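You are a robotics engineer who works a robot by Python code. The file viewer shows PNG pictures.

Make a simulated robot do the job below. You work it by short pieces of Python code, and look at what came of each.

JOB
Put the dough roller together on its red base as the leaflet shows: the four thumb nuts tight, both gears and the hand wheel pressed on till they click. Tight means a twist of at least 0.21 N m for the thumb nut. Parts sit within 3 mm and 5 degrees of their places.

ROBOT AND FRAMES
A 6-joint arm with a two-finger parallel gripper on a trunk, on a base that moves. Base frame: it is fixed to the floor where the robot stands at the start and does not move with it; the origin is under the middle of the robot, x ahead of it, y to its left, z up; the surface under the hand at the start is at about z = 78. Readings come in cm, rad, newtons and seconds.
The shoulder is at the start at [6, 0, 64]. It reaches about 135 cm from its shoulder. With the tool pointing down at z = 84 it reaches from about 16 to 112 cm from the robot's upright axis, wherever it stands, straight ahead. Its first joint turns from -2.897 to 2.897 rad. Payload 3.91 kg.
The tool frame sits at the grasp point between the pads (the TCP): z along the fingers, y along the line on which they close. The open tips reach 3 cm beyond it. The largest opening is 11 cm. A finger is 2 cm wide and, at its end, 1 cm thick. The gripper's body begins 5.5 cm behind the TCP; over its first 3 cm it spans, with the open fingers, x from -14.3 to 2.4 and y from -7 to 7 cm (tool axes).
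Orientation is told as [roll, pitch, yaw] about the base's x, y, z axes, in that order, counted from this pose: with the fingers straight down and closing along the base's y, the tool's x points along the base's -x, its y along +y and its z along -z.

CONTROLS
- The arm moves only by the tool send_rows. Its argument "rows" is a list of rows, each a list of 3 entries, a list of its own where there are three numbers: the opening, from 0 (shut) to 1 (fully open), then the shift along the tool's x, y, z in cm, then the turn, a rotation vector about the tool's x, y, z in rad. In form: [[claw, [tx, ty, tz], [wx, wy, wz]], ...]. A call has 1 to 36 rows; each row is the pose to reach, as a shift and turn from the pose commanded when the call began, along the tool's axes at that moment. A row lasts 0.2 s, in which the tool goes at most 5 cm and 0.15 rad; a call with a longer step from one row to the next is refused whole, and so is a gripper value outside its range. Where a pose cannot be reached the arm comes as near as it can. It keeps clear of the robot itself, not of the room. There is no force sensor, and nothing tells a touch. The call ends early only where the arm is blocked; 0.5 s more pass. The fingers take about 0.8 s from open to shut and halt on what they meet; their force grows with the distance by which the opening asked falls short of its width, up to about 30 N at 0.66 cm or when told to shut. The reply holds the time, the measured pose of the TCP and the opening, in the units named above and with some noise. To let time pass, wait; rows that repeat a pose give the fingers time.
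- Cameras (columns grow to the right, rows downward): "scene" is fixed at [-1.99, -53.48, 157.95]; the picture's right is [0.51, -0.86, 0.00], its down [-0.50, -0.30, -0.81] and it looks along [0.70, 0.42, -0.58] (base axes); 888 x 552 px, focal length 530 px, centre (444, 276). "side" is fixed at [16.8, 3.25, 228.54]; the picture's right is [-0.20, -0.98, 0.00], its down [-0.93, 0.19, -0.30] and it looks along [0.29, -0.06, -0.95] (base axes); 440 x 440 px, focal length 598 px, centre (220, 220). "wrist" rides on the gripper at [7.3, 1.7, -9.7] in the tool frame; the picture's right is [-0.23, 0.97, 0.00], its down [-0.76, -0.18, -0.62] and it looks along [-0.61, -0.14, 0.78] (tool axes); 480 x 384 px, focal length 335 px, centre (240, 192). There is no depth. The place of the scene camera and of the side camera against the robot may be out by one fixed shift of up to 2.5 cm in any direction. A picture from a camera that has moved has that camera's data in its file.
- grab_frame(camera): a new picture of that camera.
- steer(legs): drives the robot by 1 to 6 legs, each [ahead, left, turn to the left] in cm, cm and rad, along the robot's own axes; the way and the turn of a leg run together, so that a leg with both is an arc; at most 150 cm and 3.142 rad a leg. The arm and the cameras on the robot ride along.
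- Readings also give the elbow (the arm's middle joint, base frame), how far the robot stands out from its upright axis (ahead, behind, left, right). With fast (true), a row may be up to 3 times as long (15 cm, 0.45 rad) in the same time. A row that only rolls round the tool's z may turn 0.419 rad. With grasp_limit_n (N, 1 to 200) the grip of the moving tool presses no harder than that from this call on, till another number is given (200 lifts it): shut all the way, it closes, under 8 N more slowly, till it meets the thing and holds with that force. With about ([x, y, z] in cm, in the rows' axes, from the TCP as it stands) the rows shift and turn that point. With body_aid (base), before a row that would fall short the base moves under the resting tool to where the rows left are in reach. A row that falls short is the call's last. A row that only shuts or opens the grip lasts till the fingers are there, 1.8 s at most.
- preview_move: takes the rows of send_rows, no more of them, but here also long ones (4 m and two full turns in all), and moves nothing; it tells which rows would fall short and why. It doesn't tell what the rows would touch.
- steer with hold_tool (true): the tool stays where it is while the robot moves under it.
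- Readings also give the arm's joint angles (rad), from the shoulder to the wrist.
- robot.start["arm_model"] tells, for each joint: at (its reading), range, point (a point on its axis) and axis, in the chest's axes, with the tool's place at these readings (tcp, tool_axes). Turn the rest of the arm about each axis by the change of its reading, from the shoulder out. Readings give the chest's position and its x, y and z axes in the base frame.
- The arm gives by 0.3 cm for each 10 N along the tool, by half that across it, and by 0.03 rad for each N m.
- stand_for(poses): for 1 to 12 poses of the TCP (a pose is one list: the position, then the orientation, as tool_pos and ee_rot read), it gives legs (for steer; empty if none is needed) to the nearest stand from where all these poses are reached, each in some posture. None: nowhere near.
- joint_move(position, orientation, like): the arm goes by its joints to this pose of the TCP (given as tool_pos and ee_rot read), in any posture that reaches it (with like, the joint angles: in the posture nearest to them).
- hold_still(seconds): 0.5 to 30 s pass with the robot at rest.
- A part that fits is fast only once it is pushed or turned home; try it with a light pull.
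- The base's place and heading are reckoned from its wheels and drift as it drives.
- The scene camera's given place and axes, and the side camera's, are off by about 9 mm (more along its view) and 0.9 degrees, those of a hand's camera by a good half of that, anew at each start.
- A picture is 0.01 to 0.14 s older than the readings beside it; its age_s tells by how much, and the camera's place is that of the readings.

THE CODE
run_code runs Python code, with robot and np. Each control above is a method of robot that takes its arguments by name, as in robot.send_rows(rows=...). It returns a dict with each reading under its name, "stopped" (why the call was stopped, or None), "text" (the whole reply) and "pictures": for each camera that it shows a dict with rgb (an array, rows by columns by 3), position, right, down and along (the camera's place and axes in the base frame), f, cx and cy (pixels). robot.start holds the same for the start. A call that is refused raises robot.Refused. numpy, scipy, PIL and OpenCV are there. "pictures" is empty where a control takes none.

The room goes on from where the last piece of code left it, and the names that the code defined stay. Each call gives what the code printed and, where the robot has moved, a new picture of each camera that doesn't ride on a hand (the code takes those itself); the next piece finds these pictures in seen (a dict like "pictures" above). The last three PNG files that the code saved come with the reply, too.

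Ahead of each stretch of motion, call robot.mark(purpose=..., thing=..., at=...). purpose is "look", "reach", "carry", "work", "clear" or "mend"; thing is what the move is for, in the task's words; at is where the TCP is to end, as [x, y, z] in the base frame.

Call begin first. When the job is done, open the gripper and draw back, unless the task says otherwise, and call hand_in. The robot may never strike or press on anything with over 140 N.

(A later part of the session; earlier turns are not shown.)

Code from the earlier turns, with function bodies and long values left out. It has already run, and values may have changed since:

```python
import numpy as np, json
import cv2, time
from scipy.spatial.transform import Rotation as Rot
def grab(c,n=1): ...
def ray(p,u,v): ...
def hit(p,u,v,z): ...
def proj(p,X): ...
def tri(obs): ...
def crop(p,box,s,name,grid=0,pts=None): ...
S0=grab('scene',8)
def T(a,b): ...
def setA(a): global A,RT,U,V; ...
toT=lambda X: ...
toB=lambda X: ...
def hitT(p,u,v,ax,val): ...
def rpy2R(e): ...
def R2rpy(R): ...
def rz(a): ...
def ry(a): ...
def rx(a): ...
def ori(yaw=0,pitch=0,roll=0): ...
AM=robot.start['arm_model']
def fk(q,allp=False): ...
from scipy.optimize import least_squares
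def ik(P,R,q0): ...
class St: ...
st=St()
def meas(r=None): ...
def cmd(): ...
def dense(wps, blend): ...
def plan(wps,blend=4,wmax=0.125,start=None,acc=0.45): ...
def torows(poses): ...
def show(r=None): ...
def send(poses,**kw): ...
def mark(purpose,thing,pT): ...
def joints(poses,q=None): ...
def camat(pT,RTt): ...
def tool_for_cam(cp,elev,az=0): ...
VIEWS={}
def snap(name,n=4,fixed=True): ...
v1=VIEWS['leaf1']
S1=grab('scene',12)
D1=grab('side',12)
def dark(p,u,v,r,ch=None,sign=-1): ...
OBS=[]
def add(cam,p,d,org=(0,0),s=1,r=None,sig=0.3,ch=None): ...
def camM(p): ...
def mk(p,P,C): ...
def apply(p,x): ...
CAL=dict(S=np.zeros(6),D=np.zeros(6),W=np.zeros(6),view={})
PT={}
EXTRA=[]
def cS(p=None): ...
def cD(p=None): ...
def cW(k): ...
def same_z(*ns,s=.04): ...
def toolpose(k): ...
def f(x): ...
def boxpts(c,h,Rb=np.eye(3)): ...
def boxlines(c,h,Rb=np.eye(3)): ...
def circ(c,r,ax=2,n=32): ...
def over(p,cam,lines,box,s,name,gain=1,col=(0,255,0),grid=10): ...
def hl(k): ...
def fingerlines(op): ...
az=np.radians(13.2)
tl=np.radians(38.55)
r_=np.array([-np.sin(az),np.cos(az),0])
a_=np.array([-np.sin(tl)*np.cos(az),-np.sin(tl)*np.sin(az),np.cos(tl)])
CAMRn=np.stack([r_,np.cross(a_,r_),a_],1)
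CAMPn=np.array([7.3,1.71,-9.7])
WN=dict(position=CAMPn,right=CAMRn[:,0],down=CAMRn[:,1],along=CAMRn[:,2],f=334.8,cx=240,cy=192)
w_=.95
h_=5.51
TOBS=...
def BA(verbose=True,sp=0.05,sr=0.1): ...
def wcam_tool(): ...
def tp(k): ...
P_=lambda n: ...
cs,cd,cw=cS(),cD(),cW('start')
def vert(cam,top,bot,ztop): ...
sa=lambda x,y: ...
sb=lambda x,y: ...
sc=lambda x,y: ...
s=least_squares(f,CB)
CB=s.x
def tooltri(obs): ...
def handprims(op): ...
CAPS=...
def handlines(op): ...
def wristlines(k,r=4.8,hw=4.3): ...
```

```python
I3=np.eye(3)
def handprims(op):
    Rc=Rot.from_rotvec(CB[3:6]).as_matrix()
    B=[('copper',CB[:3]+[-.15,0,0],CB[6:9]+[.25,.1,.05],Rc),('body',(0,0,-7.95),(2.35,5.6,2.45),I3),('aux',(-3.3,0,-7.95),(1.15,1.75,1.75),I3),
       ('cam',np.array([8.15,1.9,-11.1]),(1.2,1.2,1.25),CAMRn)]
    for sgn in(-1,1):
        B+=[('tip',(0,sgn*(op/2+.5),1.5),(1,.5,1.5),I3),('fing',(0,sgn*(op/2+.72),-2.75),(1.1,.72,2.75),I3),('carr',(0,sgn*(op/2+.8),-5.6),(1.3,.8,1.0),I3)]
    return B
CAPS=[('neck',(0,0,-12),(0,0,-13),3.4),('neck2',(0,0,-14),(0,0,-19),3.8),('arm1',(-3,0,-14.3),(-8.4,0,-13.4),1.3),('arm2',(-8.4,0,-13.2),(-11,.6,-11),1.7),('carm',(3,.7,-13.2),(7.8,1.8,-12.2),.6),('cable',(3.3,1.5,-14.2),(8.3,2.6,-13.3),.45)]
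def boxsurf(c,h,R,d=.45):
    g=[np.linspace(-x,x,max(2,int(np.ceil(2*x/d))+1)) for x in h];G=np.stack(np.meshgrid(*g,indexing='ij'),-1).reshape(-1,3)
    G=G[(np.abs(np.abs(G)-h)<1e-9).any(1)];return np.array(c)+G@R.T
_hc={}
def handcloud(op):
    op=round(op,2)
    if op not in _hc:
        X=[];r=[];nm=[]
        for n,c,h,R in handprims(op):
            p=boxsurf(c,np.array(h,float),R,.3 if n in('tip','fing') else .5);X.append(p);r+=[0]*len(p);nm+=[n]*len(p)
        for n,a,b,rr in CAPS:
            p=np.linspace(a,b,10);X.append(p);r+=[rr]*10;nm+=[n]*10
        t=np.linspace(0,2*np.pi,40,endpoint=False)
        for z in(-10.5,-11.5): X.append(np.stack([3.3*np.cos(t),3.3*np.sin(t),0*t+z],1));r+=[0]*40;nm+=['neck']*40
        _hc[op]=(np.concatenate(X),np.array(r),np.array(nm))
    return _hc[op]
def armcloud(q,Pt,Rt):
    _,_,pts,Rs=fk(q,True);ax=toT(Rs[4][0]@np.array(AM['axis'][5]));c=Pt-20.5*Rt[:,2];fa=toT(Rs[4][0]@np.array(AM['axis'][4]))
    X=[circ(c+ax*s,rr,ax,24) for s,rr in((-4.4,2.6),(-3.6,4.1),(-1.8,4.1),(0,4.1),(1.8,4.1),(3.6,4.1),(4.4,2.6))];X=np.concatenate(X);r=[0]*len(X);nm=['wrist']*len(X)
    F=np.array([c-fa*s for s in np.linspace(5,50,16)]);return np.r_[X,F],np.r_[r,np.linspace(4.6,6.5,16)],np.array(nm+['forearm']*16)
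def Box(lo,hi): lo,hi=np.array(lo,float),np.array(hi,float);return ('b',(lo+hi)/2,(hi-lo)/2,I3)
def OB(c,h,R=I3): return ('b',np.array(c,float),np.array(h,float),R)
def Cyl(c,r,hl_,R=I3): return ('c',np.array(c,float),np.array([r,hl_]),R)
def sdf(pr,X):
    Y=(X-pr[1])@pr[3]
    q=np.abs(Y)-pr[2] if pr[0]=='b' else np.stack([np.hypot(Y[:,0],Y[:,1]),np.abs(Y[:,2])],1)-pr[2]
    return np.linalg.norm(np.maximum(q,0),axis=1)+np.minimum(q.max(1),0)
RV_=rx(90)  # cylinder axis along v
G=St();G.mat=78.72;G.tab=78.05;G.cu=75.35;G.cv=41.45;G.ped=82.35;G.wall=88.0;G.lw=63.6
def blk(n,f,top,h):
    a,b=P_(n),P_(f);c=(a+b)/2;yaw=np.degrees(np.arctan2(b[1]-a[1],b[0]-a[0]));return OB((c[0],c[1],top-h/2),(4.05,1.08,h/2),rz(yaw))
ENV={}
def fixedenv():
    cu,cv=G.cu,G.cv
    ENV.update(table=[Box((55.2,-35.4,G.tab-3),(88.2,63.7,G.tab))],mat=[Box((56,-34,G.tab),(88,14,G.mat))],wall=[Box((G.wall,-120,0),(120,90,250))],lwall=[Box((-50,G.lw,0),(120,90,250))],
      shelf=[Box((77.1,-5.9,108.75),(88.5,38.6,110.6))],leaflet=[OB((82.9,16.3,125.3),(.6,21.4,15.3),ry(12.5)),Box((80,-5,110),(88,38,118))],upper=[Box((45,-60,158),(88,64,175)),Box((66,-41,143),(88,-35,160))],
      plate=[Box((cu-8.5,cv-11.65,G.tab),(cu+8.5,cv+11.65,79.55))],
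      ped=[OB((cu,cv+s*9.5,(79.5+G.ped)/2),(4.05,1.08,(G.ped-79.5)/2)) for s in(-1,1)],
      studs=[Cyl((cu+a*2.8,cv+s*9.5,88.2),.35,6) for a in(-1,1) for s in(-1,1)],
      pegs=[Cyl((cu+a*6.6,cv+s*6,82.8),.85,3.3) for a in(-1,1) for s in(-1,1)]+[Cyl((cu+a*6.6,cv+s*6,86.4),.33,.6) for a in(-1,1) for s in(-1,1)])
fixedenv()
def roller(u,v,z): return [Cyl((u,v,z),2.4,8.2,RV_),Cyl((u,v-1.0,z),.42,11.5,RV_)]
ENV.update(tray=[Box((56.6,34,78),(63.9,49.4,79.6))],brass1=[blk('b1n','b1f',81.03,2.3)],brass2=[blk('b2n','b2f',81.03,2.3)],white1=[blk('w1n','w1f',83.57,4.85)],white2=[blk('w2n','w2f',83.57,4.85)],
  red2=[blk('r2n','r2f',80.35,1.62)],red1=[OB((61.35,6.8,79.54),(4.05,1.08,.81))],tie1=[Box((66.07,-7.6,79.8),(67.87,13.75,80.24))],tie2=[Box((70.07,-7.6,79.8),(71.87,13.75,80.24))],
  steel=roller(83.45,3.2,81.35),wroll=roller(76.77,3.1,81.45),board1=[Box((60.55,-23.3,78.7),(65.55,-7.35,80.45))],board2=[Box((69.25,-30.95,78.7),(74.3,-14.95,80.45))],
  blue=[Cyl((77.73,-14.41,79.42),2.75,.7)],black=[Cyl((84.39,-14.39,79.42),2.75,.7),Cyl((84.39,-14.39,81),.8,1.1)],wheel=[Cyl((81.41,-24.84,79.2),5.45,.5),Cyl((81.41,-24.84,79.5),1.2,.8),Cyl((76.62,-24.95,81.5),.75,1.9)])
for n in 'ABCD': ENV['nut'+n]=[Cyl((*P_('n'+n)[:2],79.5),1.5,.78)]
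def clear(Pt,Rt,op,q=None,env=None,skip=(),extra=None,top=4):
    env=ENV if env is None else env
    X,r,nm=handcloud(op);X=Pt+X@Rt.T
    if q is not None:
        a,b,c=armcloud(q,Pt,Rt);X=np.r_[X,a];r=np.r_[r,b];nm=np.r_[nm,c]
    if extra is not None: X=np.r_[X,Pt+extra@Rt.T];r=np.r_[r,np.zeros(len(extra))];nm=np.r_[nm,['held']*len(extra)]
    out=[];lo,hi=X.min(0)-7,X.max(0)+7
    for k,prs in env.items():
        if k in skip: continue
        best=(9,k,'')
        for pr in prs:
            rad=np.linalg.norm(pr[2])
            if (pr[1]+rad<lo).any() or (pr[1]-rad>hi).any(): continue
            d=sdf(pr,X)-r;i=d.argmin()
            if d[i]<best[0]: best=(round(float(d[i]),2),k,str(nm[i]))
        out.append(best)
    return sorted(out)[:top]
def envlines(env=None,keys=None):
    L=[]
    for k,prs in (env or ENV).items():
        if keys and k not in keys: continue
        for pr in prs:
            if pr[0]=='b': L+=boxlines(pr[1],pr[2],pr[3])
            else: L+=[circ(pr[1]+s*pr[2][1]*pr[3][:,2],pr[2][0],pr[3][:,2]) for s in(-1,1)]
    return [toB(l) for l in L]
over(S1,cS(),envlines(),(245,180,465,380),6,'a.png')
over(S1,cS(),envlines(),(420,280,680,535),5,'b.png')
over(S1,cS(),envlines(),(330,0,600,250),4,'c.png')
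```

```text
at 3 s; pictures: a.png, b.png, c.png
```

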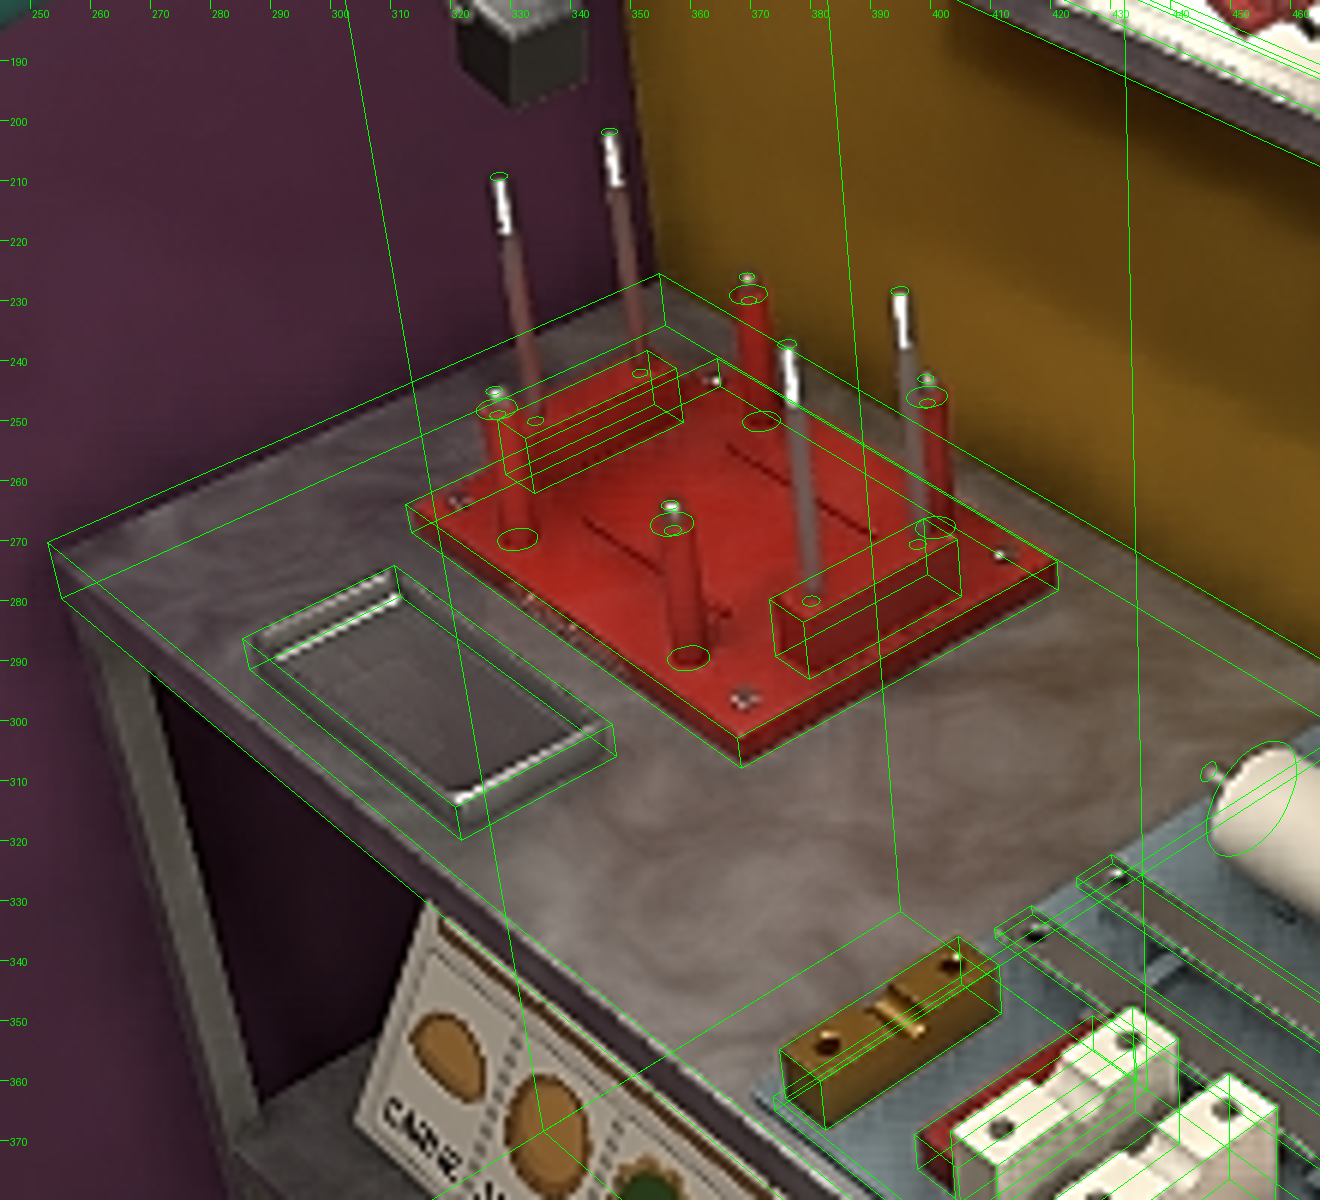

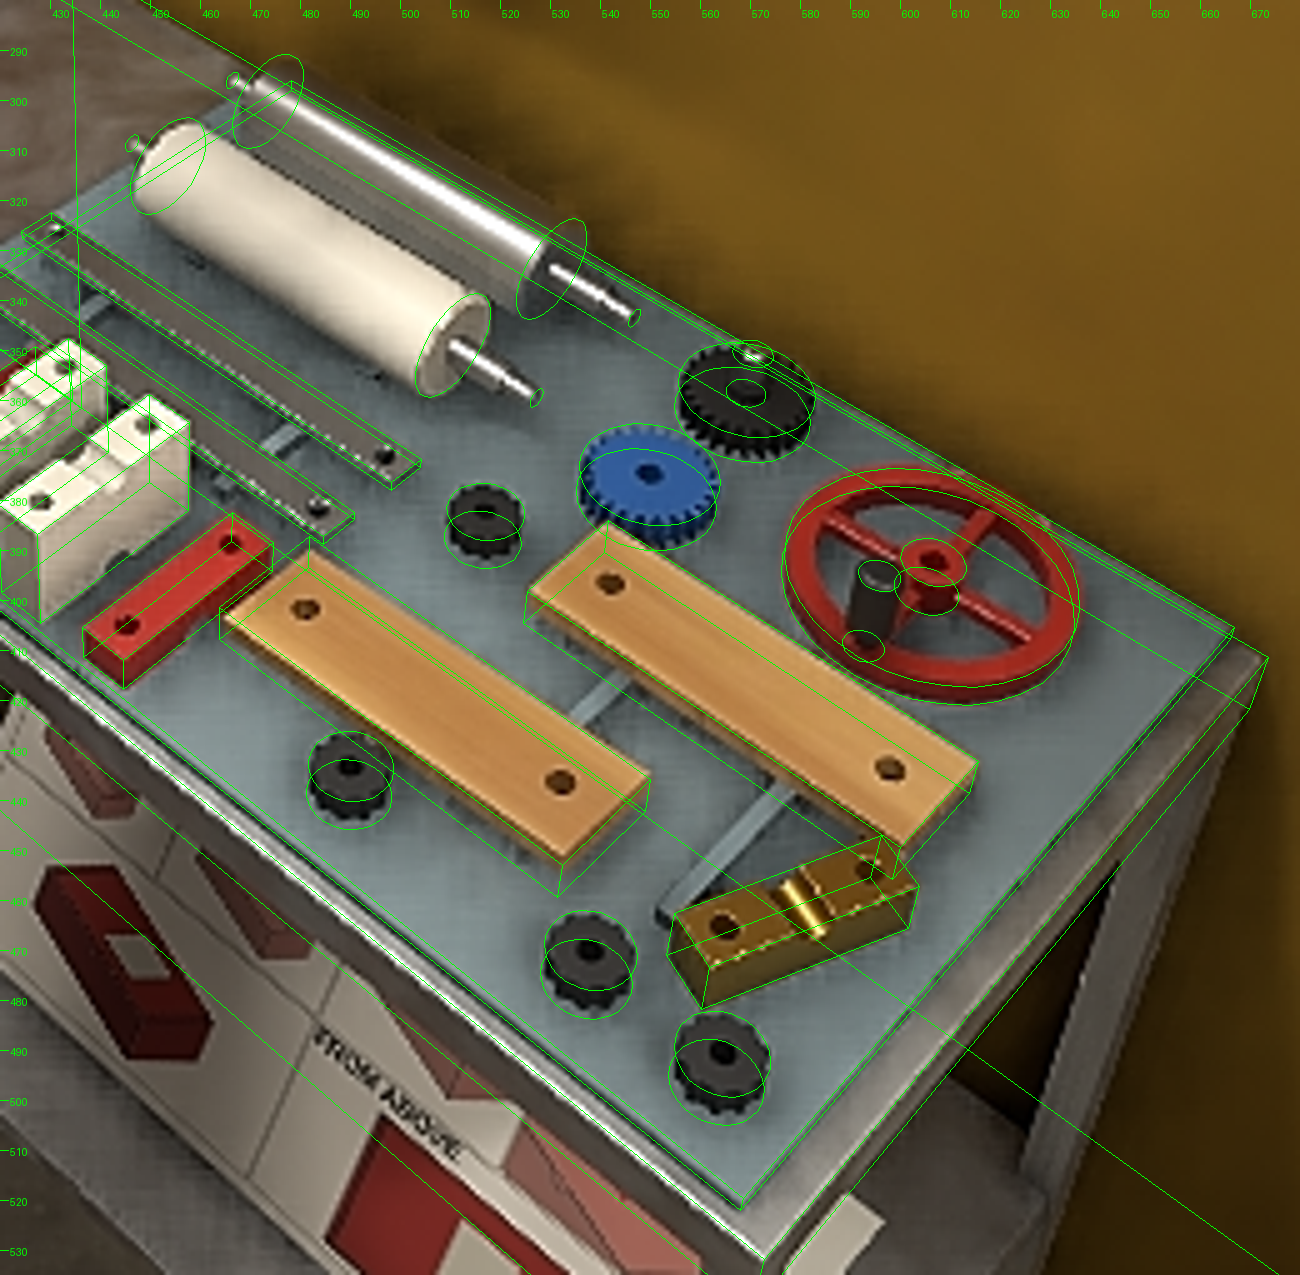

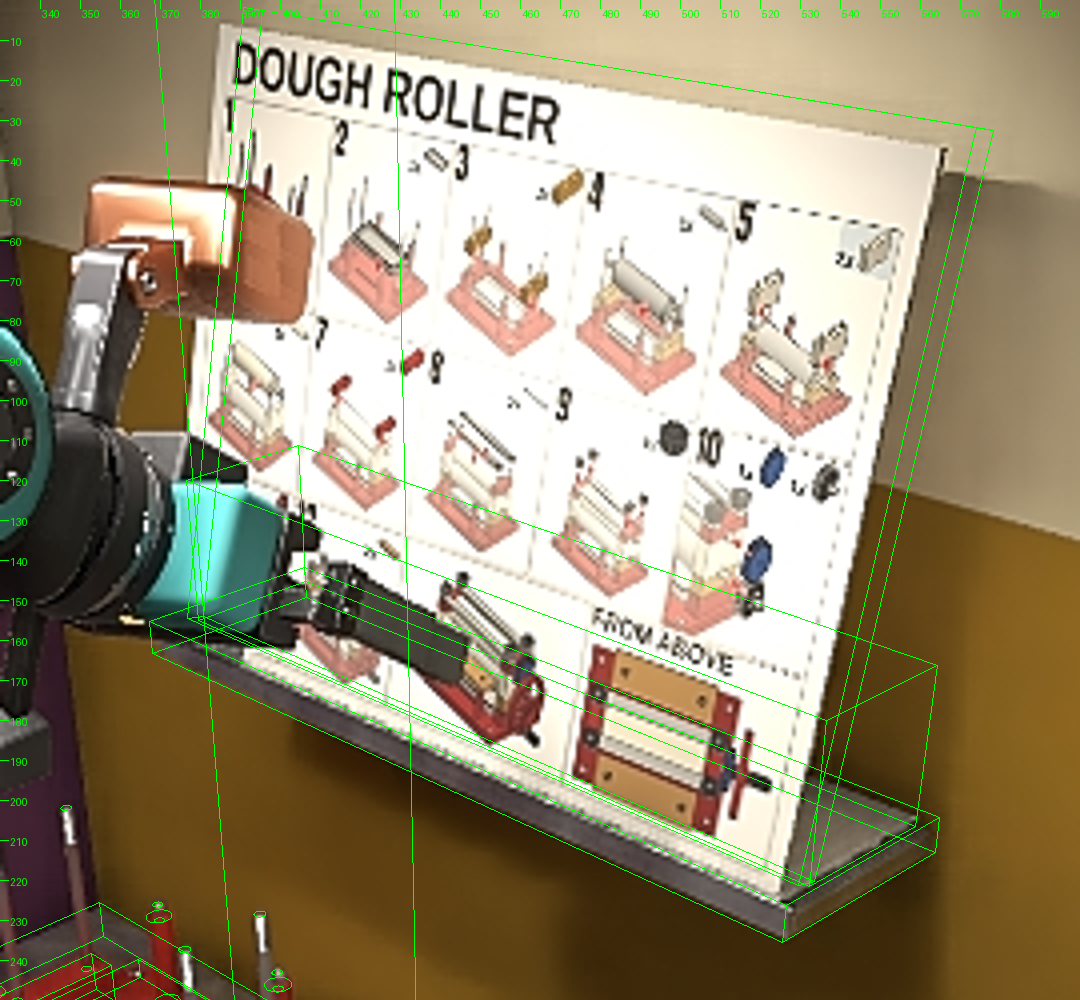

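```python
ENV['leaflet']=[OB((81.4,16.3,125.3),(.6,21.4,15.3),ry(12.4))]
LIM=np.array(AM['range'])
def wrap(a): return (a+np.pi)%(2*np.pi)-np.pi
def ikall(pT,R,sh=(0,0)):
    P=toB(np.array(pT)-[sh[0],sh[1],0]);Rb=RT@R;wc=P-20.5*Rb[:,2];q1=-np.arctan2(wc[1],wc[0]-6);out=[]
    for q5,q6,q7 in[(0,1,0),(0,1,3),(1.5,1,1.5),(-1.5,1,-1.5)]:
        q,e=ik(P,Rb,[q1,.1,0,1.7,q5,q6,q7])
        if e<.02 and q[3]>0: break
    q=wrap(q);q2=q.copy();q2[4]=wrap(q[4]+np.pi);q2[5]=-q[5];q2[6]=wrap(q[6]+np.pi)
    return (q,q2,e) if q[5]>0 else (q2,q,e)
def okq(q,m=.03): return bool(((q>=LIM[:,0]+m)&(q<=LIM[:,1]-m))[[0,1,3,4,5,6]].all())
def grip(gp,R,d): return np.array(gp)-d*R[:,2]   # TCP when the point gp lies d beyond it
np.set_printoptions(suppress=True,linewidth=200)
for sh in[(0,0),(5,-18)]:
  print('stand',sh)
  for nm,gp,yaw in[('brass1',(58.5,12.6,80.2),180),('white1',(58.5,3.6,82.5),180),('red1',(59.5,6.8,79.8),180),('white2',(58.5,-.9,82.5),180),('red2',(58.5,-5.4,79.8),180),('brass2',(63,-29.1,80.2),157.3),('pR',(73.5,32,83.8),180),('pR',(73.5,32,96.5),180),('pL',(73.5,51,83.8),180),('pL',(73.5,51,96.5),180)]:
    R=ori(yaw,-38);p=grip(gp,R,1.9);q,q2,e=ikall(p,R,sh)
    print(nm,np.degrees(q).round(0),okq(q),okq(q2),clear(p,R,3.2,skip=(nm,)) if sh==(0,0) else '')
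```

```text
stand (0, 0)
brass1 [  -2.  -12.    0.  135.  -26.   23. -143.] True True [(-0.0, 'mat', 'tip'), (0.67, 'table', 'tip'), (1.98, 'red1', 'fing'), (4.12, 'white1', 'body')]
white1 [  11.  -15.    0.  134.   -5.   23. -173.] False False [(0.45, 'white2', 'fing'), (0.67, 'red1', 'tip'), (2.3, 'mat', 'tip'), (2.97, 'table', 'tip')]
red1 [   6.  -12.    0.  135.  -14.   20. -161.] True False [(-0.88, 'white1', 'fing'), (-0.27, 'mat', 'tip'), (0.27, 'table', 'tip'), (1.65, 'brass1', 'fing')]
white2 [ 17. -15.   0. 134.   5.  23. 172.] False False [(0.32, 'white1', 'fing'), (1.1, 'red2', 'tip'), (2.3, 'mat', 'tip'), (2.97, 'table', 'tip')]
red2 [ 24. -13.   0. 136.  17.  21. 156.] True False [(-0.27, 'mat', 'tip'), (0.27, 'table', 'tip'), (0.31, 'white2', 'fing'), (0.58, 'board1', 'tip')]
brass2 [ 44.  -2.   0. 125.  12.  20. 163.] True False [(-0.0, 'mat', 'tip'), (0.49, 'nutA', 'tip'), (0.67, 'table', 'tip'), (1.76, 'nutB', 'fing')]
pR [ -16.    6.    0.  111.  -34.   33. -127.] True True [(0.47, 'ped', 'tip'), (0.52, 'pegs', 'fing'), (1.2, 'studs', 'fing'), (1.21, 'tray', 'copper')]
pR [ -16.    3.    0.  101.  -26.   45. -137.] True True [(1.63, 'studs', 'tip'), (3.78, 'shelf', 'cam'), (4.21, 'leaflet', 'cam'), (9, 'black', '')]
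pL [ -29.   17.    0.   97.  -38.   43. -114.] True True [(0.47, 'ped', 'tip'), (0.57, 'pegs', 'fing'), (1.2, 'studs', 'fing'), (1.62, 'tray', 'copper')]
pL [ -29.   14.    0.   88.  -31.   53. -124.] True True [(1.63, 'studs', 'tip'), (7.0, 'lwall', 'body'), (9, 'black', ''), (9, 'blue', '')]
stand (5, -18)
brass1 [ -27.   -8.    0.  131.  -44.   35. -107.] True True 
white1 [ -17.  -15.    0.  134.  -36.   32. -123.] True True 
red1 [ -20.  -11.    0.  133.  -42.   31. -115.] True True 
white2 [ -11.  -17.    0.  135.  -31.   30. -132.] True True 
red2 [  -4.  -17.    0.  139.  -28.   24. -140.] True True 
brass2 [  24.  -13.    0.  135.  -21.   22. -151.] True True 
pR [ -31.   13.    0.  103.  -40.   43. -111.] True True 
pR [ -31.   10.    0.   93.  -33.   53. -121.] True True 
pL [ -40.   26.    0.   83.  -39.   53. -107.] True True 
pL [ -40.   24.    0.   73.  -34.   63. -116.] True True
at 3 s; pictures: none, as the robot has not moved
```

```python
def built(n):
    cu,cv=G.cu,G.cv;E={k:ENV[k] for k in('table','mat','wall','lwall','shelf','leaflet','upper','plate','ped','studs','pegs')}
    E['trayB']=[OB((cu,cv,80.35),(3.6,7.7,.8))]
    if n>=3: E['brassB']=[OB((cu,cv+s*9.5,83.5),(4.05,1.08,1.15)) for s in(-1,1)]
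    if n>=4: E['steelB']=roller(cu,cv,84.65)
    if n>=5: E['whiteB']=[OB((cu,cv+s*9.5,87.07),(4.05,1.08,2.43)) for s in(-1,1)]
    if n>=6: E['wrollB']=roller(cu,cv,89.5)
    if n>=7: E['redB']=[OB((cu,cv+s*9.5,90.3),(4.05,1.08,.8)) for s in(-1,1)]
    if n>=8: E['tieB']=[OB((cu+s*2.8,cv,91.3),(.9,10.7,.2)) for s in(-1,1)]
    if n>=9: E['nutB_']=[Cyl((cu+a*2.8,cv+s*9.5,92.28),1.5,.78) for a in(-1,1) for s in(-1,1)]
    return E
E8=built(8)
t0=time.time()
for nm,a,s_ in[('FR',1,-1),('FL',1,1),('NR',-1,-1),('NL',-1,1)]:
    c=np.array([G.cu+a*2.8,G.cv+s_*9.5,0])
    for th in(-50,-40,-30,-20,-10,0,10,20,30,40):
        row=''
        for yaw in range(0,360,10):
            R=ori(yaw,th);tipz=91.5+.2+abs(np.sin(np.radians(th)))
            ok=True
            for dz in(0,2.6):
                gp=c+[0,0,tipz+dz+.4*np.cos(np.radians(th))];p=grip(gp,R,2.6)
                X=np.array([p-20.5*R[:,2]]);cl=clear(p,R,3.8,env=E8,skip=('tieB','redB'),top=1)[0]
                wr=min(sdf(pr,X)[0] for k in('shelf','leaflet','wall','lwall') for pr in E8[k])-5
                if min(cl[0],wr)<.35: ok=False;why=cl[1][0] if cl[0]<wr else 'W';break
            row+='.' if ok else why
        print(nm,'%4d'%th,row)
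print(time.time()-t0)
```

```text
FR  -50 WWWWWWWWwwwww.s.....wwwsssWWWWWWWWWW
FR  -40 WWWWWWWsswwwssssssssssssssWWWWWwwwww
FR  -30 wwwwwwsssssssssssssssssssssWssswwwww
FR  -20 wwwwwssssssssssssssssssssssWWssswwww
FR  -10 wwwwsssWWsssssssssssssssssssWWsswwww
FR    0 WWWWWWWWWWWWWWWWWWWWWWWWWWWWWWWWWwww
FR   10 wwwsssssssWWsssssssssssssWWssssswwww
FR   20 sssssssssWWsssssssssssssssssssssssss
FR   30 sssssssssWsssssWWWWWWWssssssssssssss
FR   40 ssssssssWWWWWWWWWWWWWWWWWsssssssssss
FL  -50 WWWWWWWWWWWWWWWWw.....swwwWWWWWWWWWW
FL  -40 WWWWWllllWWWWWWww.......wwWWWWWwwwww
FL  -30 wwwwwllllllllllwww.......WWWWWwwwwww
FL  -20 wwwwwllllllllllwww........sswwwwwwww
FL  -10 wwwwwlllllllllwwww........sswwwwwwww
FL    0 wwwwwllllllllwwwwwwwwww..sswwwwwwwww
FL   10 wwwwwlllllwwwwwwwwwwwwww.sslwwwwwwww
FL   20 wwww......wwwWWWwwwwwwwwwllllllwwwww
FL   30 .......WWWWWWWWWWWWWWWwwWWWWWWWlwwww
FL   40 .......WWWWWWWWWWWWWWWWWWWWWWWWWWww.
NR  -50 WWWWWWwwwwswwwww...........WWWWWWWWW
NR  -40 WWWWWswwwwwwwww............WWWWWWWWW
NR  -30 sssssssss.wwwww............WWWWsssss
NR  -20 sssWWWWWs.wwwww..sssssssss..WWWWWWss
NR  -10 WWWWWWWWW.wwwwwsssssssssssswwWWWWWWW
NR    0 sssssss..wwwwwwwssssssssss.wwwssssss
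NR   10 ssssssss.wwWWWWWWWWWWWWWWWWsssssssss
NR   20 ssssssss..WWWWWWsssssWWWWWssssssssss
NR   30 ssssssss.WWWWsssssssssssssssssssssss
NR   40 ssssss...WWWWWWWWWWWWWWsssssssssssss
NL  -50 WWWWWWWWWWWWWWWW.....wwwwwwwWWWWWWWW
NL  -40 WWWWlllllWWWWWWW......wwwwwwWWWWWwww
NL  -30 wwwwlllllllllll.......wwwwwWWWWWwwww
NL  -20 wwwwlllllllllll.......wwwww..ss.wwww
NL  -10 wwwwllllllllll......wwwwwww..s..wwww
NL    0 .wwwlllllllll......wwwwwwwwwss......
NL   10 ..wwwlllllll.......wwwwwwwwll.......
NL   20 ....wwwww..........wwwwwwlllllll....
NL   30 ....wwwwwWWWWWW.WWWWWwwWWWWWWWWll...
NL   40 ....wwwwwWWWWWWWWWWWWWWWWWWWWWWWWW..
33.67453122138977
at 3 s; pictures: none, as the robot has not moved
```

```python
def check(poses,skip=(),extra=None,env=None,op=None,every=1,q0=None,quiet=False,first=None):
    q=st.q.copy() if q0 is None else q0;worst={};Q=[]
    prev=first or (*cmd(),st.g)
    for i,(p,R,g) in enumerate(poses):
        q,e=ik(toB(p),RT@R,q);Q.append(q)
        if e>.05 or not okq(q): print('row',i,'IK',round(e,2),np.degrees(q).round())
        sub=[(p,R,g)]
        if np.linalg.norm(p-prev[0])>1.2 or Rot.from_matrix(prev[1].T@R).magnitude()>.06:
            sub.append(((p+prev[0])/2,prev[1]@Rot.from_rotvec(Rot.from_matrix(prev[1].T@R).as_rotvec()/2).as_matrix(),(g+prev[2])/2))
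        for pp,RR,gg in sub:
            for d,k,n in clear(pp,RR,op if op is not None else round(gg*11.02,1),q,env,skip,extra,top=6):
                if d<worst.get(k,(9,))[0]: worst[k]=(d,n,i)
        prev=(p,R,g)
    Q=np.degrees(np.array(Q))
    if not quiet: print(len(poses),'rows; q end',Q[-1].round(),'max step',np.abs(np.diff(np.r_[[np.degrees(st.q if q0 is None else q0)],Q],axis=0)).max(0).round(),'\n  ',sorted([(v[0],k,v[1],v[2]) for k,v in worst.items() if v[0]<4])[:9])
    return np.radians(Q[-1])
Rg=ori(90,0)
for dv in(1.5,2,2.5,3):
    print(dv,[clear(np.array([G.cu,G.cv+dv,z]),Rg,8.2,ikall((G.cu,G.cv+dv,z),Rg)[0],top=3) for z in(83.1,87,91.5)])
ps=plan([dict(p=(58,30,108),R=ori(50,20)),dict(p=(60.2,43.7,90),R=Rg,g=.85)],blend=12)
check(ps)
c=camat(np.array([60.2,43.7,90]),Rg);print(proj(c,toB([(56.6,34,79.6),(63.9,49.4,79.6),(56.6,49.4,79.6),(63.9,34,79.6),(68.75,47.45,87),(72.5,51,94),(68.5,51.5,79.6)])).round())
```

```text
1.5 [[(0.55, 'plate', 'tip'), (0.94, 'studs', 'cam'), (1.55, 'shelf', 'wrist')], [(0.29, 'shelf', 'wrist'), (1.33, 'leaflet', 'wrist'), (1.84, 'studs', 'copper')], [(0.24, 'shelf', 'wrist'), (1.52, 'leaflet', 'wrist'), (3.25, 'studs', 'copper')]]
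2 [[(0.55, 'plate', 'tip'), (1.41, 'studs', 'arm2'), (1.86, 'shelf', 'wrist')], [(0.68, 'shelf', 'wrist'), (1.78, 'leaflet', 'wrist'), (2.3, 'studs', 'copper')], [(0.69, 'shelf', 'wrist'), (1.81, 'leaflet', 'wrist'), (3.38, 'pegs', 'tip')]]
2.5 [[(0.55, 'plate', 'tip'), (1.68, 'studs', 'arm2'), (1.77, 'pegs', 'fing')], [(1.08, 'shelf', 'wrist'), (1.99, 'pegs', 'fing'), (2.19, 'leaflet', 'wrist')], [(1.08, 'shelf', 'wrist'), (2.15, 'leaflet', 'wrist'), (2.99, 'pegs', 'tip')]]
3 [[(0.55, 'plate', 'tip'), (1.33, 'pegs', 'fing'), (1.95, 'studs', 'aux')], [(1.5, 'shelf', 'wrist'), (1.6, 'pegs', 'fing'), (1.95, 'studs', 'aux')], [(1.51, 'shelf', 'wrist'), (2.51, 'leaflet', 'wrist'), (2.64, 'pegs', 'tip')]]
16 rows; q end [-24.  10.   0.  96.  -0.  74. -52.] max step [2. 3. 0. 1. 3. 4. 4.] 
   [(3.24, 'pegs', 'tip', 15)]
[[ 266. -164.]
 [ 206.  167.]
 [ 307.  147.]
 [ 106. -110.]
 [  99.  232.]
 [  11.  409.]
 [ 158.  200.]]
at 3 s; pictures: none, as the robot has not moved
```

```python
Rg=ori(90,-10)
for dv in(2,2.3):
    print(dv,[clear(np.array([G.cu,G.cv+dv,z]),Rg,8.2,ikall((G.cu,G.cv+dv,z),Rg)[0],top=3) for z in(83.2,87,91.5)])
pp=np.array([60.4,40.5,95.5])
ps=plan([dict(p=pp,R=Rg,g=.82)],blend=12)
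check(ps)
mark('reach','tray',(60.2,43.9,81.7))
send(ps)
v=snap('tray0')
def ov(k,lines=None,name='a.png',s=2.8,box=(0,0,480,300),gain=1):
    return over(VIEWS[k]['w'],cW(k),lines if lines is not None else [],box,s,name,gain,grid=20)
ov('tray0',envlines(keys=('tray','plate','ped','studs','pegs')),'a.png');ov('tray0',None,'b.png')
def camerr(k):
    P,R=toolpose(k);Pc,Rc=VIEWS[k]['cmd'];print(k,'cam-cmd',toT(P-Pc).round(2),np.degrees(toT(Rot.from_matrix(R@Rc.T).as_rotvec())).round(2))
camerr('tray0')
```

```text
2 [[(0.52, 'plate', 'tip'), (1.43, 'studs', 'aux'), (1.51, 'pegs', 'body')], [(1.65, 'studs', 'aux'), (2.36, 'pegs', 'fing'), (3.58, 'shelf', 'forearm')], [(3.27, 'studs', 'aux'), (3.58, 'shelf', 'wrist'), (3.76, 'pegs', 'tip')]]
2.3 [[(0.52, 'plate', 'tip'), (1.19, 'studs', 'aux'), (1.43, 'pegs', 'body')], [(1.4, 'studs', 'aux'), (2.1, 'pegs', 'fing'), (3.78, 'shelf', 'forearm')], [(3.13, 'studs', 'aux'), (3.52, 'pegs', 'tip'), (3.86, 'shelf', 'wrist')]]
16 rows; q end [-24.  10.   0.  91.  -8.  85. -51.] max step [2. 3. 0. 1. 1. 3. 5.] 
   []
t 7.0 stop None | meas T [60.45 40.61 95.56] err [0.05 0.11 0.06] roterr [-0.03 -0.    0.15] open 9.11 q [-0.421, 0.164, 0.0, 1.595, -0.14, 1.489, -0.888]
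tray0 cam-cmd [ 0.04  0.26 -0.04] [-0.08 -0.02  0.17]
at 7 s; pictures: scene, side, a.png, b.png
```

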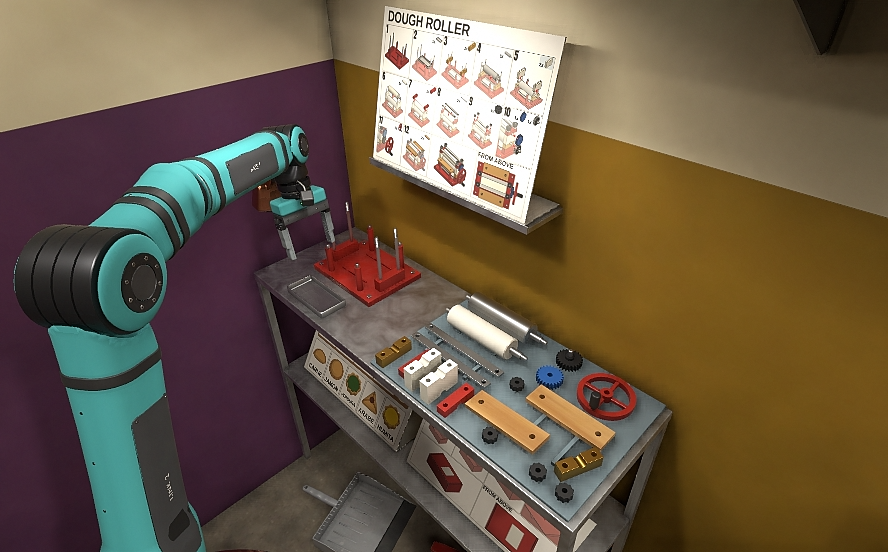

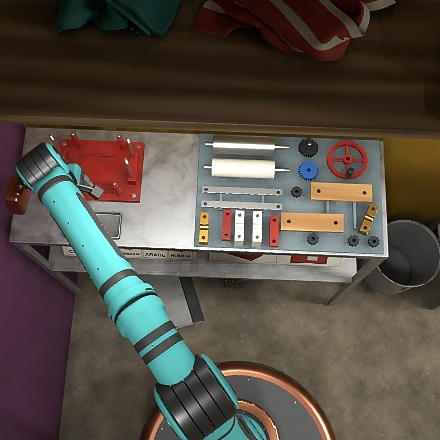

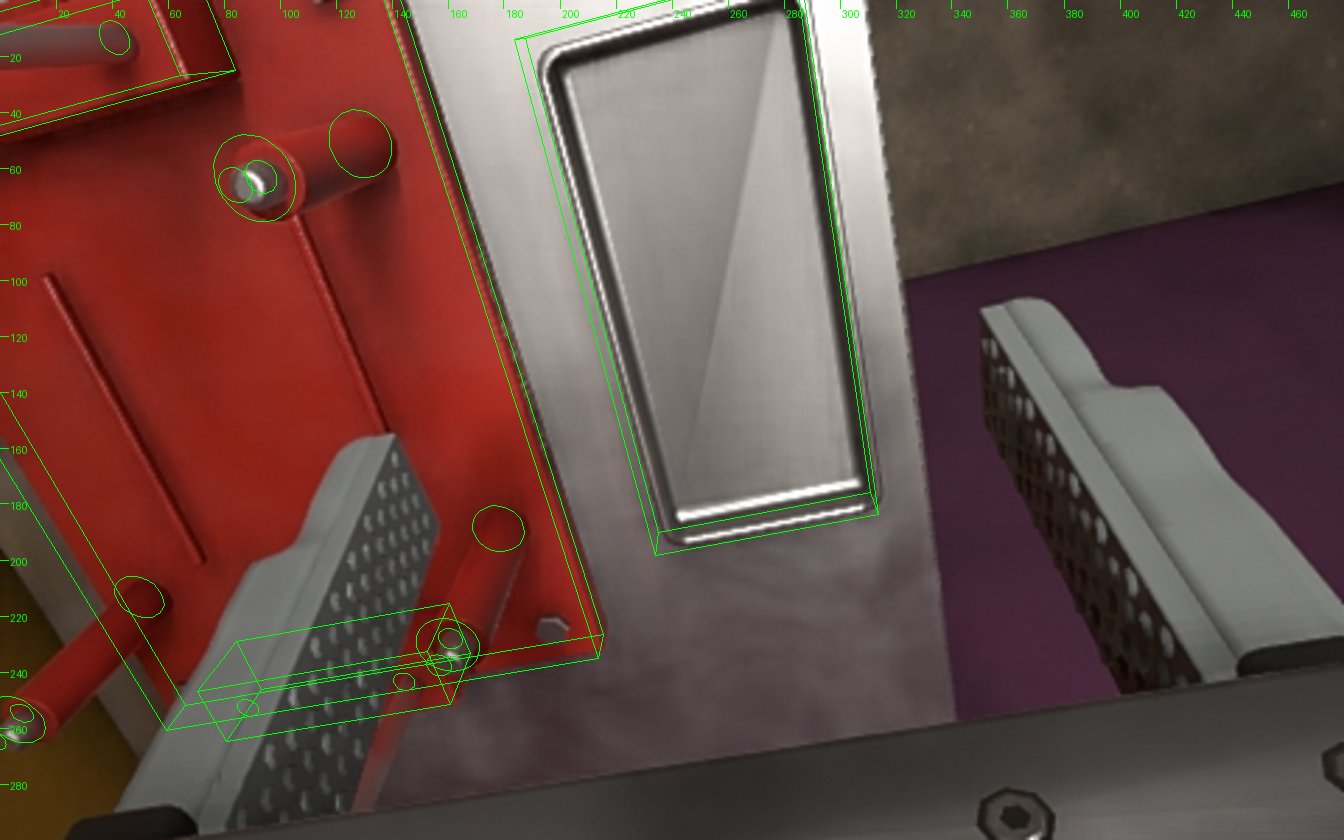

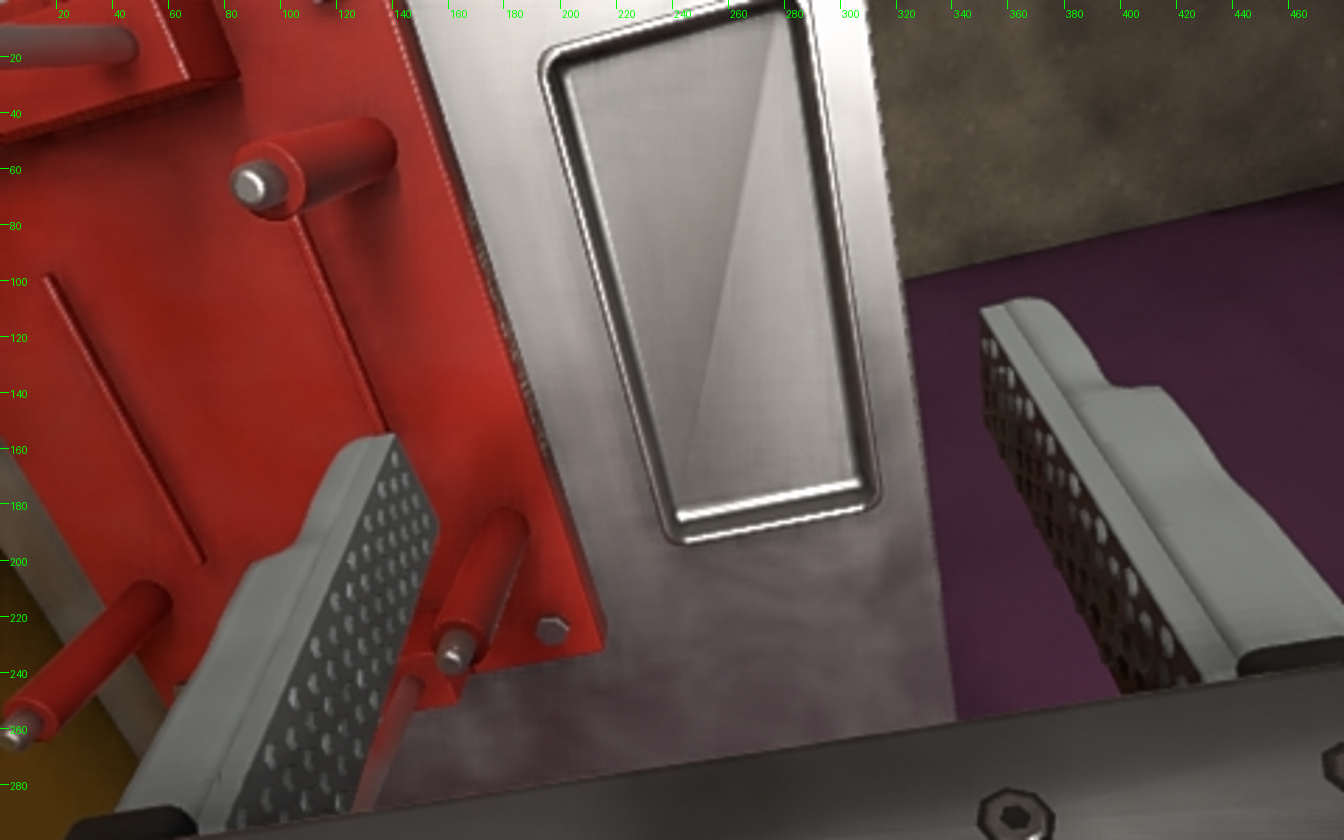

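```python
add('tray0',None,dict(pNR=(250,186),pNL=(452,657),pFL=(14,738),sNL=(553,629),cNL=(603,649)),s=2.8,sig=.8)
TOBS+=[('W',None,(w_,-4.555,3),393/2.8,434/2.8,1.),('W',None,(-w_,-4.555,3),440/2.8,522/2.8,1.),('W',None,(w_,4.555,3),980/2.8,310/2.8,1.),('W',None,(-w_,4.555,3),984/2.8,425/2.8,1.)]
EXTRA+=[same_z('pNR','pNL','pFR','pFL'),same_z('cNR','cNL','cFR',s=.08)]
BA()
for n in('pNR','pNL','pFR','pFL','stNR','stNL','stFR','stFL','sNL','sNR','cNL','cNR','tabFL','tabNR'): print(n,P_(n).round(2),CAL['sd'][n].round(2))
c=cW('tray0');h=lambda x,y,z:hitT(c,x/2.8,y/2.8,2,z).round(2)
for z in(79.4,79.7):
    print(z,'far',h(539,80,z),h(665,530,z),'near',h(811,20,z),h(881,490,z),'left',h(690,545,z),h(865,511,z),'right',h(560,45,z),h(720,0,z))
print('ridges',h(47,276,79.8),h(203,562,79.8),h(298,220,79.8),h(383,428,79.8))
print('ped',h(187,79,82.35),h(152,0,82.35),h(0,128,82.35),h(457,703,82.35),'stud',h(120,48,82.35))
crop(grab('scene',8),(280,268,355,325),16,'a.png',5)
```

```text
cost 84.4 dof 178
S [ 0.76  0.93  0.53  0.01 -0.8   0.  ] D [ 0.43  0.28  0.92  0.39  0.03 -0.52] W [-0.213 -0.212 -0.253  0.319 -0.095 -0.006] sdW [0.04 0.05 0.04 0.16 0.14 0.1 ]
leaf1 [-0.01 -0.05 -0.03  0.11 -0.01  0.04]
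start [ 0.01  0.02 -0.03 -0.03  0.07 -0.02]
tray0 [-0.02  0.01 -0.01 -0.03 -0.06  0.03]
out S o1l [-0.38 -1.4 ]
tool res [[0.2, -0.5], [1.0, 1.1], [-0.2, -0.0], [0.0, 0.4], [1.1, 0.0], [0.7, 1.1], [-1.4, -0.2], [0.2, -0.2], [-0.2, 0.7], [0.8, -0.4], [-1.2, 0.1], [0.8, -0.3], [0.1, 1.1], [-0.7, 0.3], [-0.7, -1.6]]
pNR [68.68 35.53 86.7 ] [0.1  0.07 0.13]
pNL [68.55 47.49 86.69] [0.12 0.11 0.14]
pFR [81.87 35.65 86.7 ] [0.16 0.12 0.14]
pFL [81.77 47.67 86.69] [0.18 0.11 0.14]
stNR [72.42 32.05 94.  ] [0.14 0.11 0.14]
stNL [72.08 50.77 94.01] [0.16 0.14 0.14]
stFR [77.8  31.93 94.02] [0.15 0.11 0.14]
stFL [77.7  50.86 94.02] [0.17 0.15 0.15]
sNL [68.14 51.54 79.58] [0.15 0.14 0.19]
sNR [68.3  31.52 79.58] [0.15 0.12 0.19]
cNL [66.68 52.85 79.38] [0.15 0.15 0.2 ]
cNR [66.88 29.85 79.44] [0.15 0.12 0.19]
tabFL [87.59 63.59 77.58] [0.25 0.2  0.19]
tabNR [ 55.42 -35.35  77.59] [0.13 0.13 0.19]
79.4 far [63.66 35.01 79.4 ] [63.46 48.63 79.4 ] near [56.56 35.23 79.4 ] [56.43 48.61 79.4 ] left [62.78 49.34 79.4 ] [57.02 49.25 79.4 ] right [62.9  34.35 79.4 ] [58.7  34.29 79.4 ]
79.7 far [63.61 35.01 79.7 ] [63.41 48.48 79.7 ] near [56.59 35.23 79.7 ] [56.46 48.46 79.7 ] left [62.73 49.18 79.7 ] [57.04 49.09 79.7 ] right [62.86 34.36 79.7 ] [58.7 34.3 79.7]
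ridges [79.03 36.72 79.8 ] [78.91 46.48 79.8 ] [71.18 36.87 79.8 ] [71.12 43.2  79.8 ]
ped [71.29 33.13 82.35] [71.32 31.46 82.35] [76.32 33.08 82.35] [71.1  52.01 82.35] stud [72.54 32.17 82.35]
at 7 s; pictures: a.png
```

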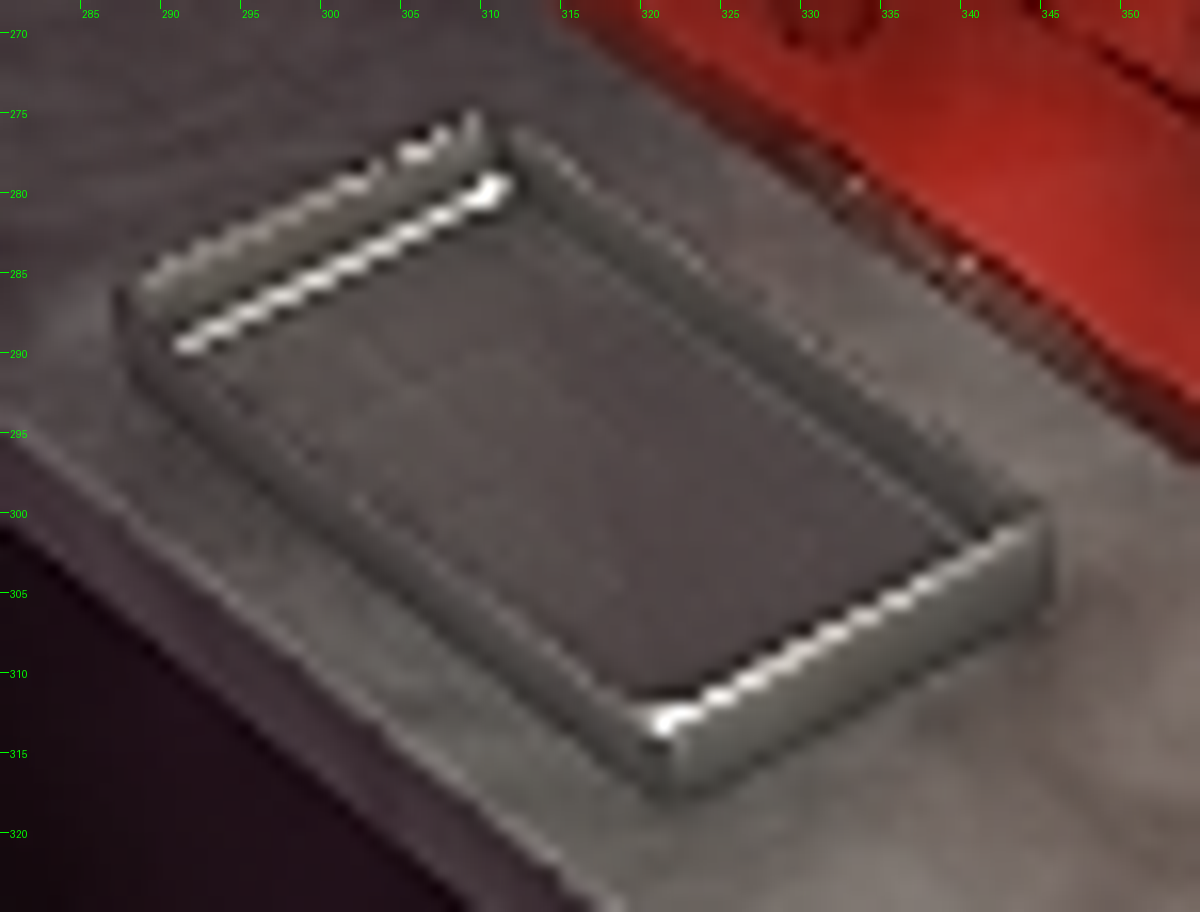

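```python
RTold=RT.copy();setA(np.radians(-13.45))
def reframe(E):
    M=RT.T@RTold
    for k in E: E[k]=[(p[0],M@p[1],p[2],M@p[3]) for p in E[k]]
for n in PT:
    if n[0]!='l': print(n,P_(n).round(2),end='; ')
print()
cs,cd,cw=cS(),cD(),cW('tray0')
st_=lambda x,y:(280+x/16,268+y/16)
# fit tray: centre, yaw, half sizes, rim height, from rim points in three views
edge=[(cw,539/2.8,80/2.8,'f'),(cw,665/2.8,530/2.8,'f'),(cw,811/2.8,20/2.8,'n'),(cw,881/2.8,490/2.8,'n'),(cw,690/2.8,545/2.8,'l'),(cw,865/2.8,511/2.8,'l'),(cw,560/2.8,45/2.8,'r'),(cw,720/2.8,0,'r'),
 (cs,*st_(200,240),'l'),(cs,*st_(440,118),'l'),(cs,*st_(570,150),'f'),(cs,*st_(980,460),'f'),(cs,*st_(720,705),'r'),(cs,*st_(1000,545),'r'),
 (cd,40+400/11,125+935/11,'f'),(cd,40+800/11,125+950/11,'f'),(cd,40+898/11,125+1000/11,'r'),(cd,40+884/11,125+1200/11,'r'),(cd,40+258/11,125+980/11,'l'),(cd,40+236/11,125+1180/11,'l')]
def f(x):
    r=[]
    for c,u,v,e in edge:
        y=rz(x[2]).T@(hitT(c,u,v,2,x[5])-[x[0],x[1],0]);r.append(dict(f=y[0]-x[3],n=-y[0]-x[3],l=y[1]-x[4],r=-y[1]-x[4])[e]*(3 if c is cw else 1))
    return np.array(r)
s=least_squares(f,[60.4,41.2,0,3.5,7.5,79.5]);print(s.x.round(2),s.fun.round(2));TR=s.x
print('tray bottom',vert(cs,st_(672,722),st_(680,803),TR[5]),vert(cs,st_(1045,505),st_(1052,603),TR[5]))
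print('plate',vert(cs,sc(686,1124),sc(690,1172),79.42))
c=cw;print('ridges',h(47,276,79.8),h(203,562,79.8),h(298,220,79.8),h(383,428,79.8))
print('ped',h(187,79,82.3),h(152,0,82.3),h(0,128,82.3),h(457,703,82.3),'stud',h(120,48,82.3))
print('ridge S',hitT(cs,*sc(662,643),2,79.8),hitT(cs,*sc(910,795),2,79.8),hitT(cs,*sc(420,765),2,79.8),hitT(cs,*sc(668,920),2,79.8))
print('wall line',[hitT(cw,x/2.8,y/2.8,2,78.1).round(2) for x,y in[(0,545),(140,760)]],[hitT(cs,*sc(*p),2,78.1).round(2) for p in[(548,370),(1300,800)]])
```

```text
b1f [63.04 11.96 80.98]; b1n [57.43 11.98 80.98]; b2f [ 66.92 -31.58  80.98]; b2n [ 61.74 -29.37  80.98]; blue [ 77.52 -15.13  80.04]; cFR [84.03 29.28 79.41]; cNL [67.18 52.2  79.38]; cNR [67.16 29.21 79.44]; nA [ 58.37 -31.72  80.24]; nB [ 58.46 -26.51  80.23]; nC [ 58.49 -16.07  80.24]; nD [ 71.25 -11.88  80.24]; o1l [ 62.79 -10.    80.37]; o1r [ 62.96 -21.89  80.43]; o2l [ 71.53 -17.62  80.41]; o2r [ 71.51 -29.65  80.41]; pFL [82.22 46.88 86.69]; pFR [82.21 34.86 86.7 ]; pNL [69.   46.83 86.69]; pNR [69.02 34.87 86.7 ]; r1n [58.46  6.2  80.31]; r2f [63.   -6.06 80.33]; r2n [57.41 -6.04 80.29]; sFL [82.61 50.91 79.57]; sFR [82.59 30.89 79.58]; sNL [68.63 50.88 79.58]; sNR [68.6  30.86 79.58]; shB [ 77.23  -6.56 108.85]; shT [ 77.06  -6.5  110.54]; stFL [78.19 50.11 94.02]; stFR [78.1  31.18 94.02]; stNL [72.56 50.07 94.01]; stNR [72.73 31.35 94.  ]; t1l [66.9  11.95 80.18]; t1r [66.82 -7.11 80.18]; t2l [70.9  11.94 80.18]; t2r [70.8  -7.11 80.18]; tabFL [88.19 62.75 77.58]; tabNR [ 55.08 -35.88  77.59]; w1f [63.03  2.97 83.53]; w1n [57.4   2.96 83.53]; w2f [63.02 -1.55 83.53]; w2n [57.4  -1.55 83.53]; wheel [ 81.15 -25.58  80.21]; 
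[60.43 41.19  0.19  3.52  7.48 79.56] [ 0.   -0.09  0.06 -0.06 -0.05 -0.1  -0.1  -0.08  0.11  0.23  0.18 -0.07  0.18  0.04  0.09  0.06  0.13  0.22  0.09  0.04]
tray bottom (array([57.14, 33.7 , 79.56]), array([57.06, 33.74, 78.07])) (array([63.92, 33.99, 79.56]), array([63.83, 34.04, 77.72]))
plate (array([67.22, 29.33, 79.42]), array([67.19, 29.35, 77.98]))
ridges [79.38 35.96 79.8 ] [79.35 45.72 79.8 ] [71.53 36.19 79.8 ] [71.53 42.52 79.8 ]
ped [71.63 32.44 82.3 ] [71.64 30.76 82.3 ] [76.67 32.34 82.3 ] [71.62 51.36 82.3 ] stud [72.87 31.47 82.3 ]
ridge S [79.37760218 45.67232261 79.8       ] [79.39795142 35.51506826 79.8       ] [71.43701416 45.58716552 79.8       ] [71.6986202  35.65069178 79.8       ]
wall line [array([87.6 , 44.24, 78.1 ]), array([87.61, 54.47, 78.1 ])] [array([87.69, 61.92, 78.1 ]), array([87.87, 30.03, 78.1 ])]
at 7 s; pictures: none, as the robot has not moved
```

```python
G.mat=78.68;G.tab=78.0;G.cu=75.6;G.cv=40.87;G.ped=82.28;G.wall=87.75;G.lw=62.7
reframe(ENV)
def fixedenv():
    cu,cv=G.cu,G.cv
    ENV.update(table=[Box((55.,-36,G.tab-3),(88.2,63.7,G.tab))],mat=[Box((55.8,-34.6,G.tab),(88,13.4,G.mat))],wall=[Box((G.wall,-120,0),(120,90,250))],lwall=[Box((-50,G.lw,0),(120,90,250))],
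      shelf=[Box((77.0,-6.6,108.75),(88.5,37.8,110.6))],leaflet=[OB((81.4,15.6,125.3),(.6,21.4,15.3),ry(12.4))],
      plate=[Box((cu-8.5,cv-11.6,G.tab),(cu+8.5,cv+11.6,79.42))]+[OB((cu+s*3.95,cv,79.57),(.15,5,.15)) for s in(-1,1)],
      ped=[OB((cu,cv+s*9.5,(79.4+G.ped)/2),(4.0,1.05,(G.ped-79.4)/2)) for s in(-1,1)],
      studs=[Cyl((cu+a*2.8,cv+s*9.5,88.1),.35,6) for a in(-1,1) for s in(-1,1)],
      pegs=[Cyl((cu+a*6.6,cv+s*6,82.7),.75,3.3) for a in(-1,1) for s in(-1,1)]+[Cyl((cu+a*6.6,cv+s*6,86.3),.35,.5) for a in(-1,1) for s in(-1,1)])
fixedenv()
ENV.update(tray=[OB((TR[0],TR[1],78.78),(3.52,7.5,.78),rz(TR[2]))],brass1=[blk('b1n','b1f',80.98,2.3)],brass2=[blk('b2n','b2f',80.98,2.3)],white1=[blk('w1n','w1f',83.53,4.85)],white2=[blk('w2n','w2f',83.53,4.85)],red2=[blk('r2n','r2f',80.3,1.62)])
st.P=st.P+np.array([.06,.23,.02])
Rg=ori(90.2,-10)
pg=grip((60.43,41.19+2.5,78.78),Rg,3);print(pg)
ps=plan([dict(p=pg+[0,0,3.5],R=Rg,g=.76),dict(p=pg,v=1.6)],blend=3)
check(ps)
mark('reach','tray',pg)
send(ps+[(pg,Rg,0.)])
v=snap('tray1');camerr('tray1')
ov('tray1',envlines(keys=('tray','plate','ped','studs','pegs')),'a.png')
```

```text
[60.42818156 44.21094136 81.73442326]
7 rows; q end [-27.  15.   0.  99.  -8.  72. -47.] max step [1. 1. 0. 2. 0. 3. 1.] 
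   [(0.61, 'table', 'tip', 6), (0.67, 'tray', 'tip', 5), (1.47, 'plate', 'tip', 5), (2.09, 'pegs', 'carr', 6), (3.33, 'lwall', 'copper', 5)]
t 10.2 stop None | meas T [60.33 44.17 81.92] err [-0.1  -0.04  0.19] roterr [-0.03  0.06 -0.04] open 0.0 q [-0.469, 0.25, 0.0, 1.735, -0.14, 1.269, -0.819]
tray1 cam-cmd [ 0.04 -0.07  0.19] [-0.06  0.06 -0.01]
at 10 s; pictures: scene, side, a.png
```

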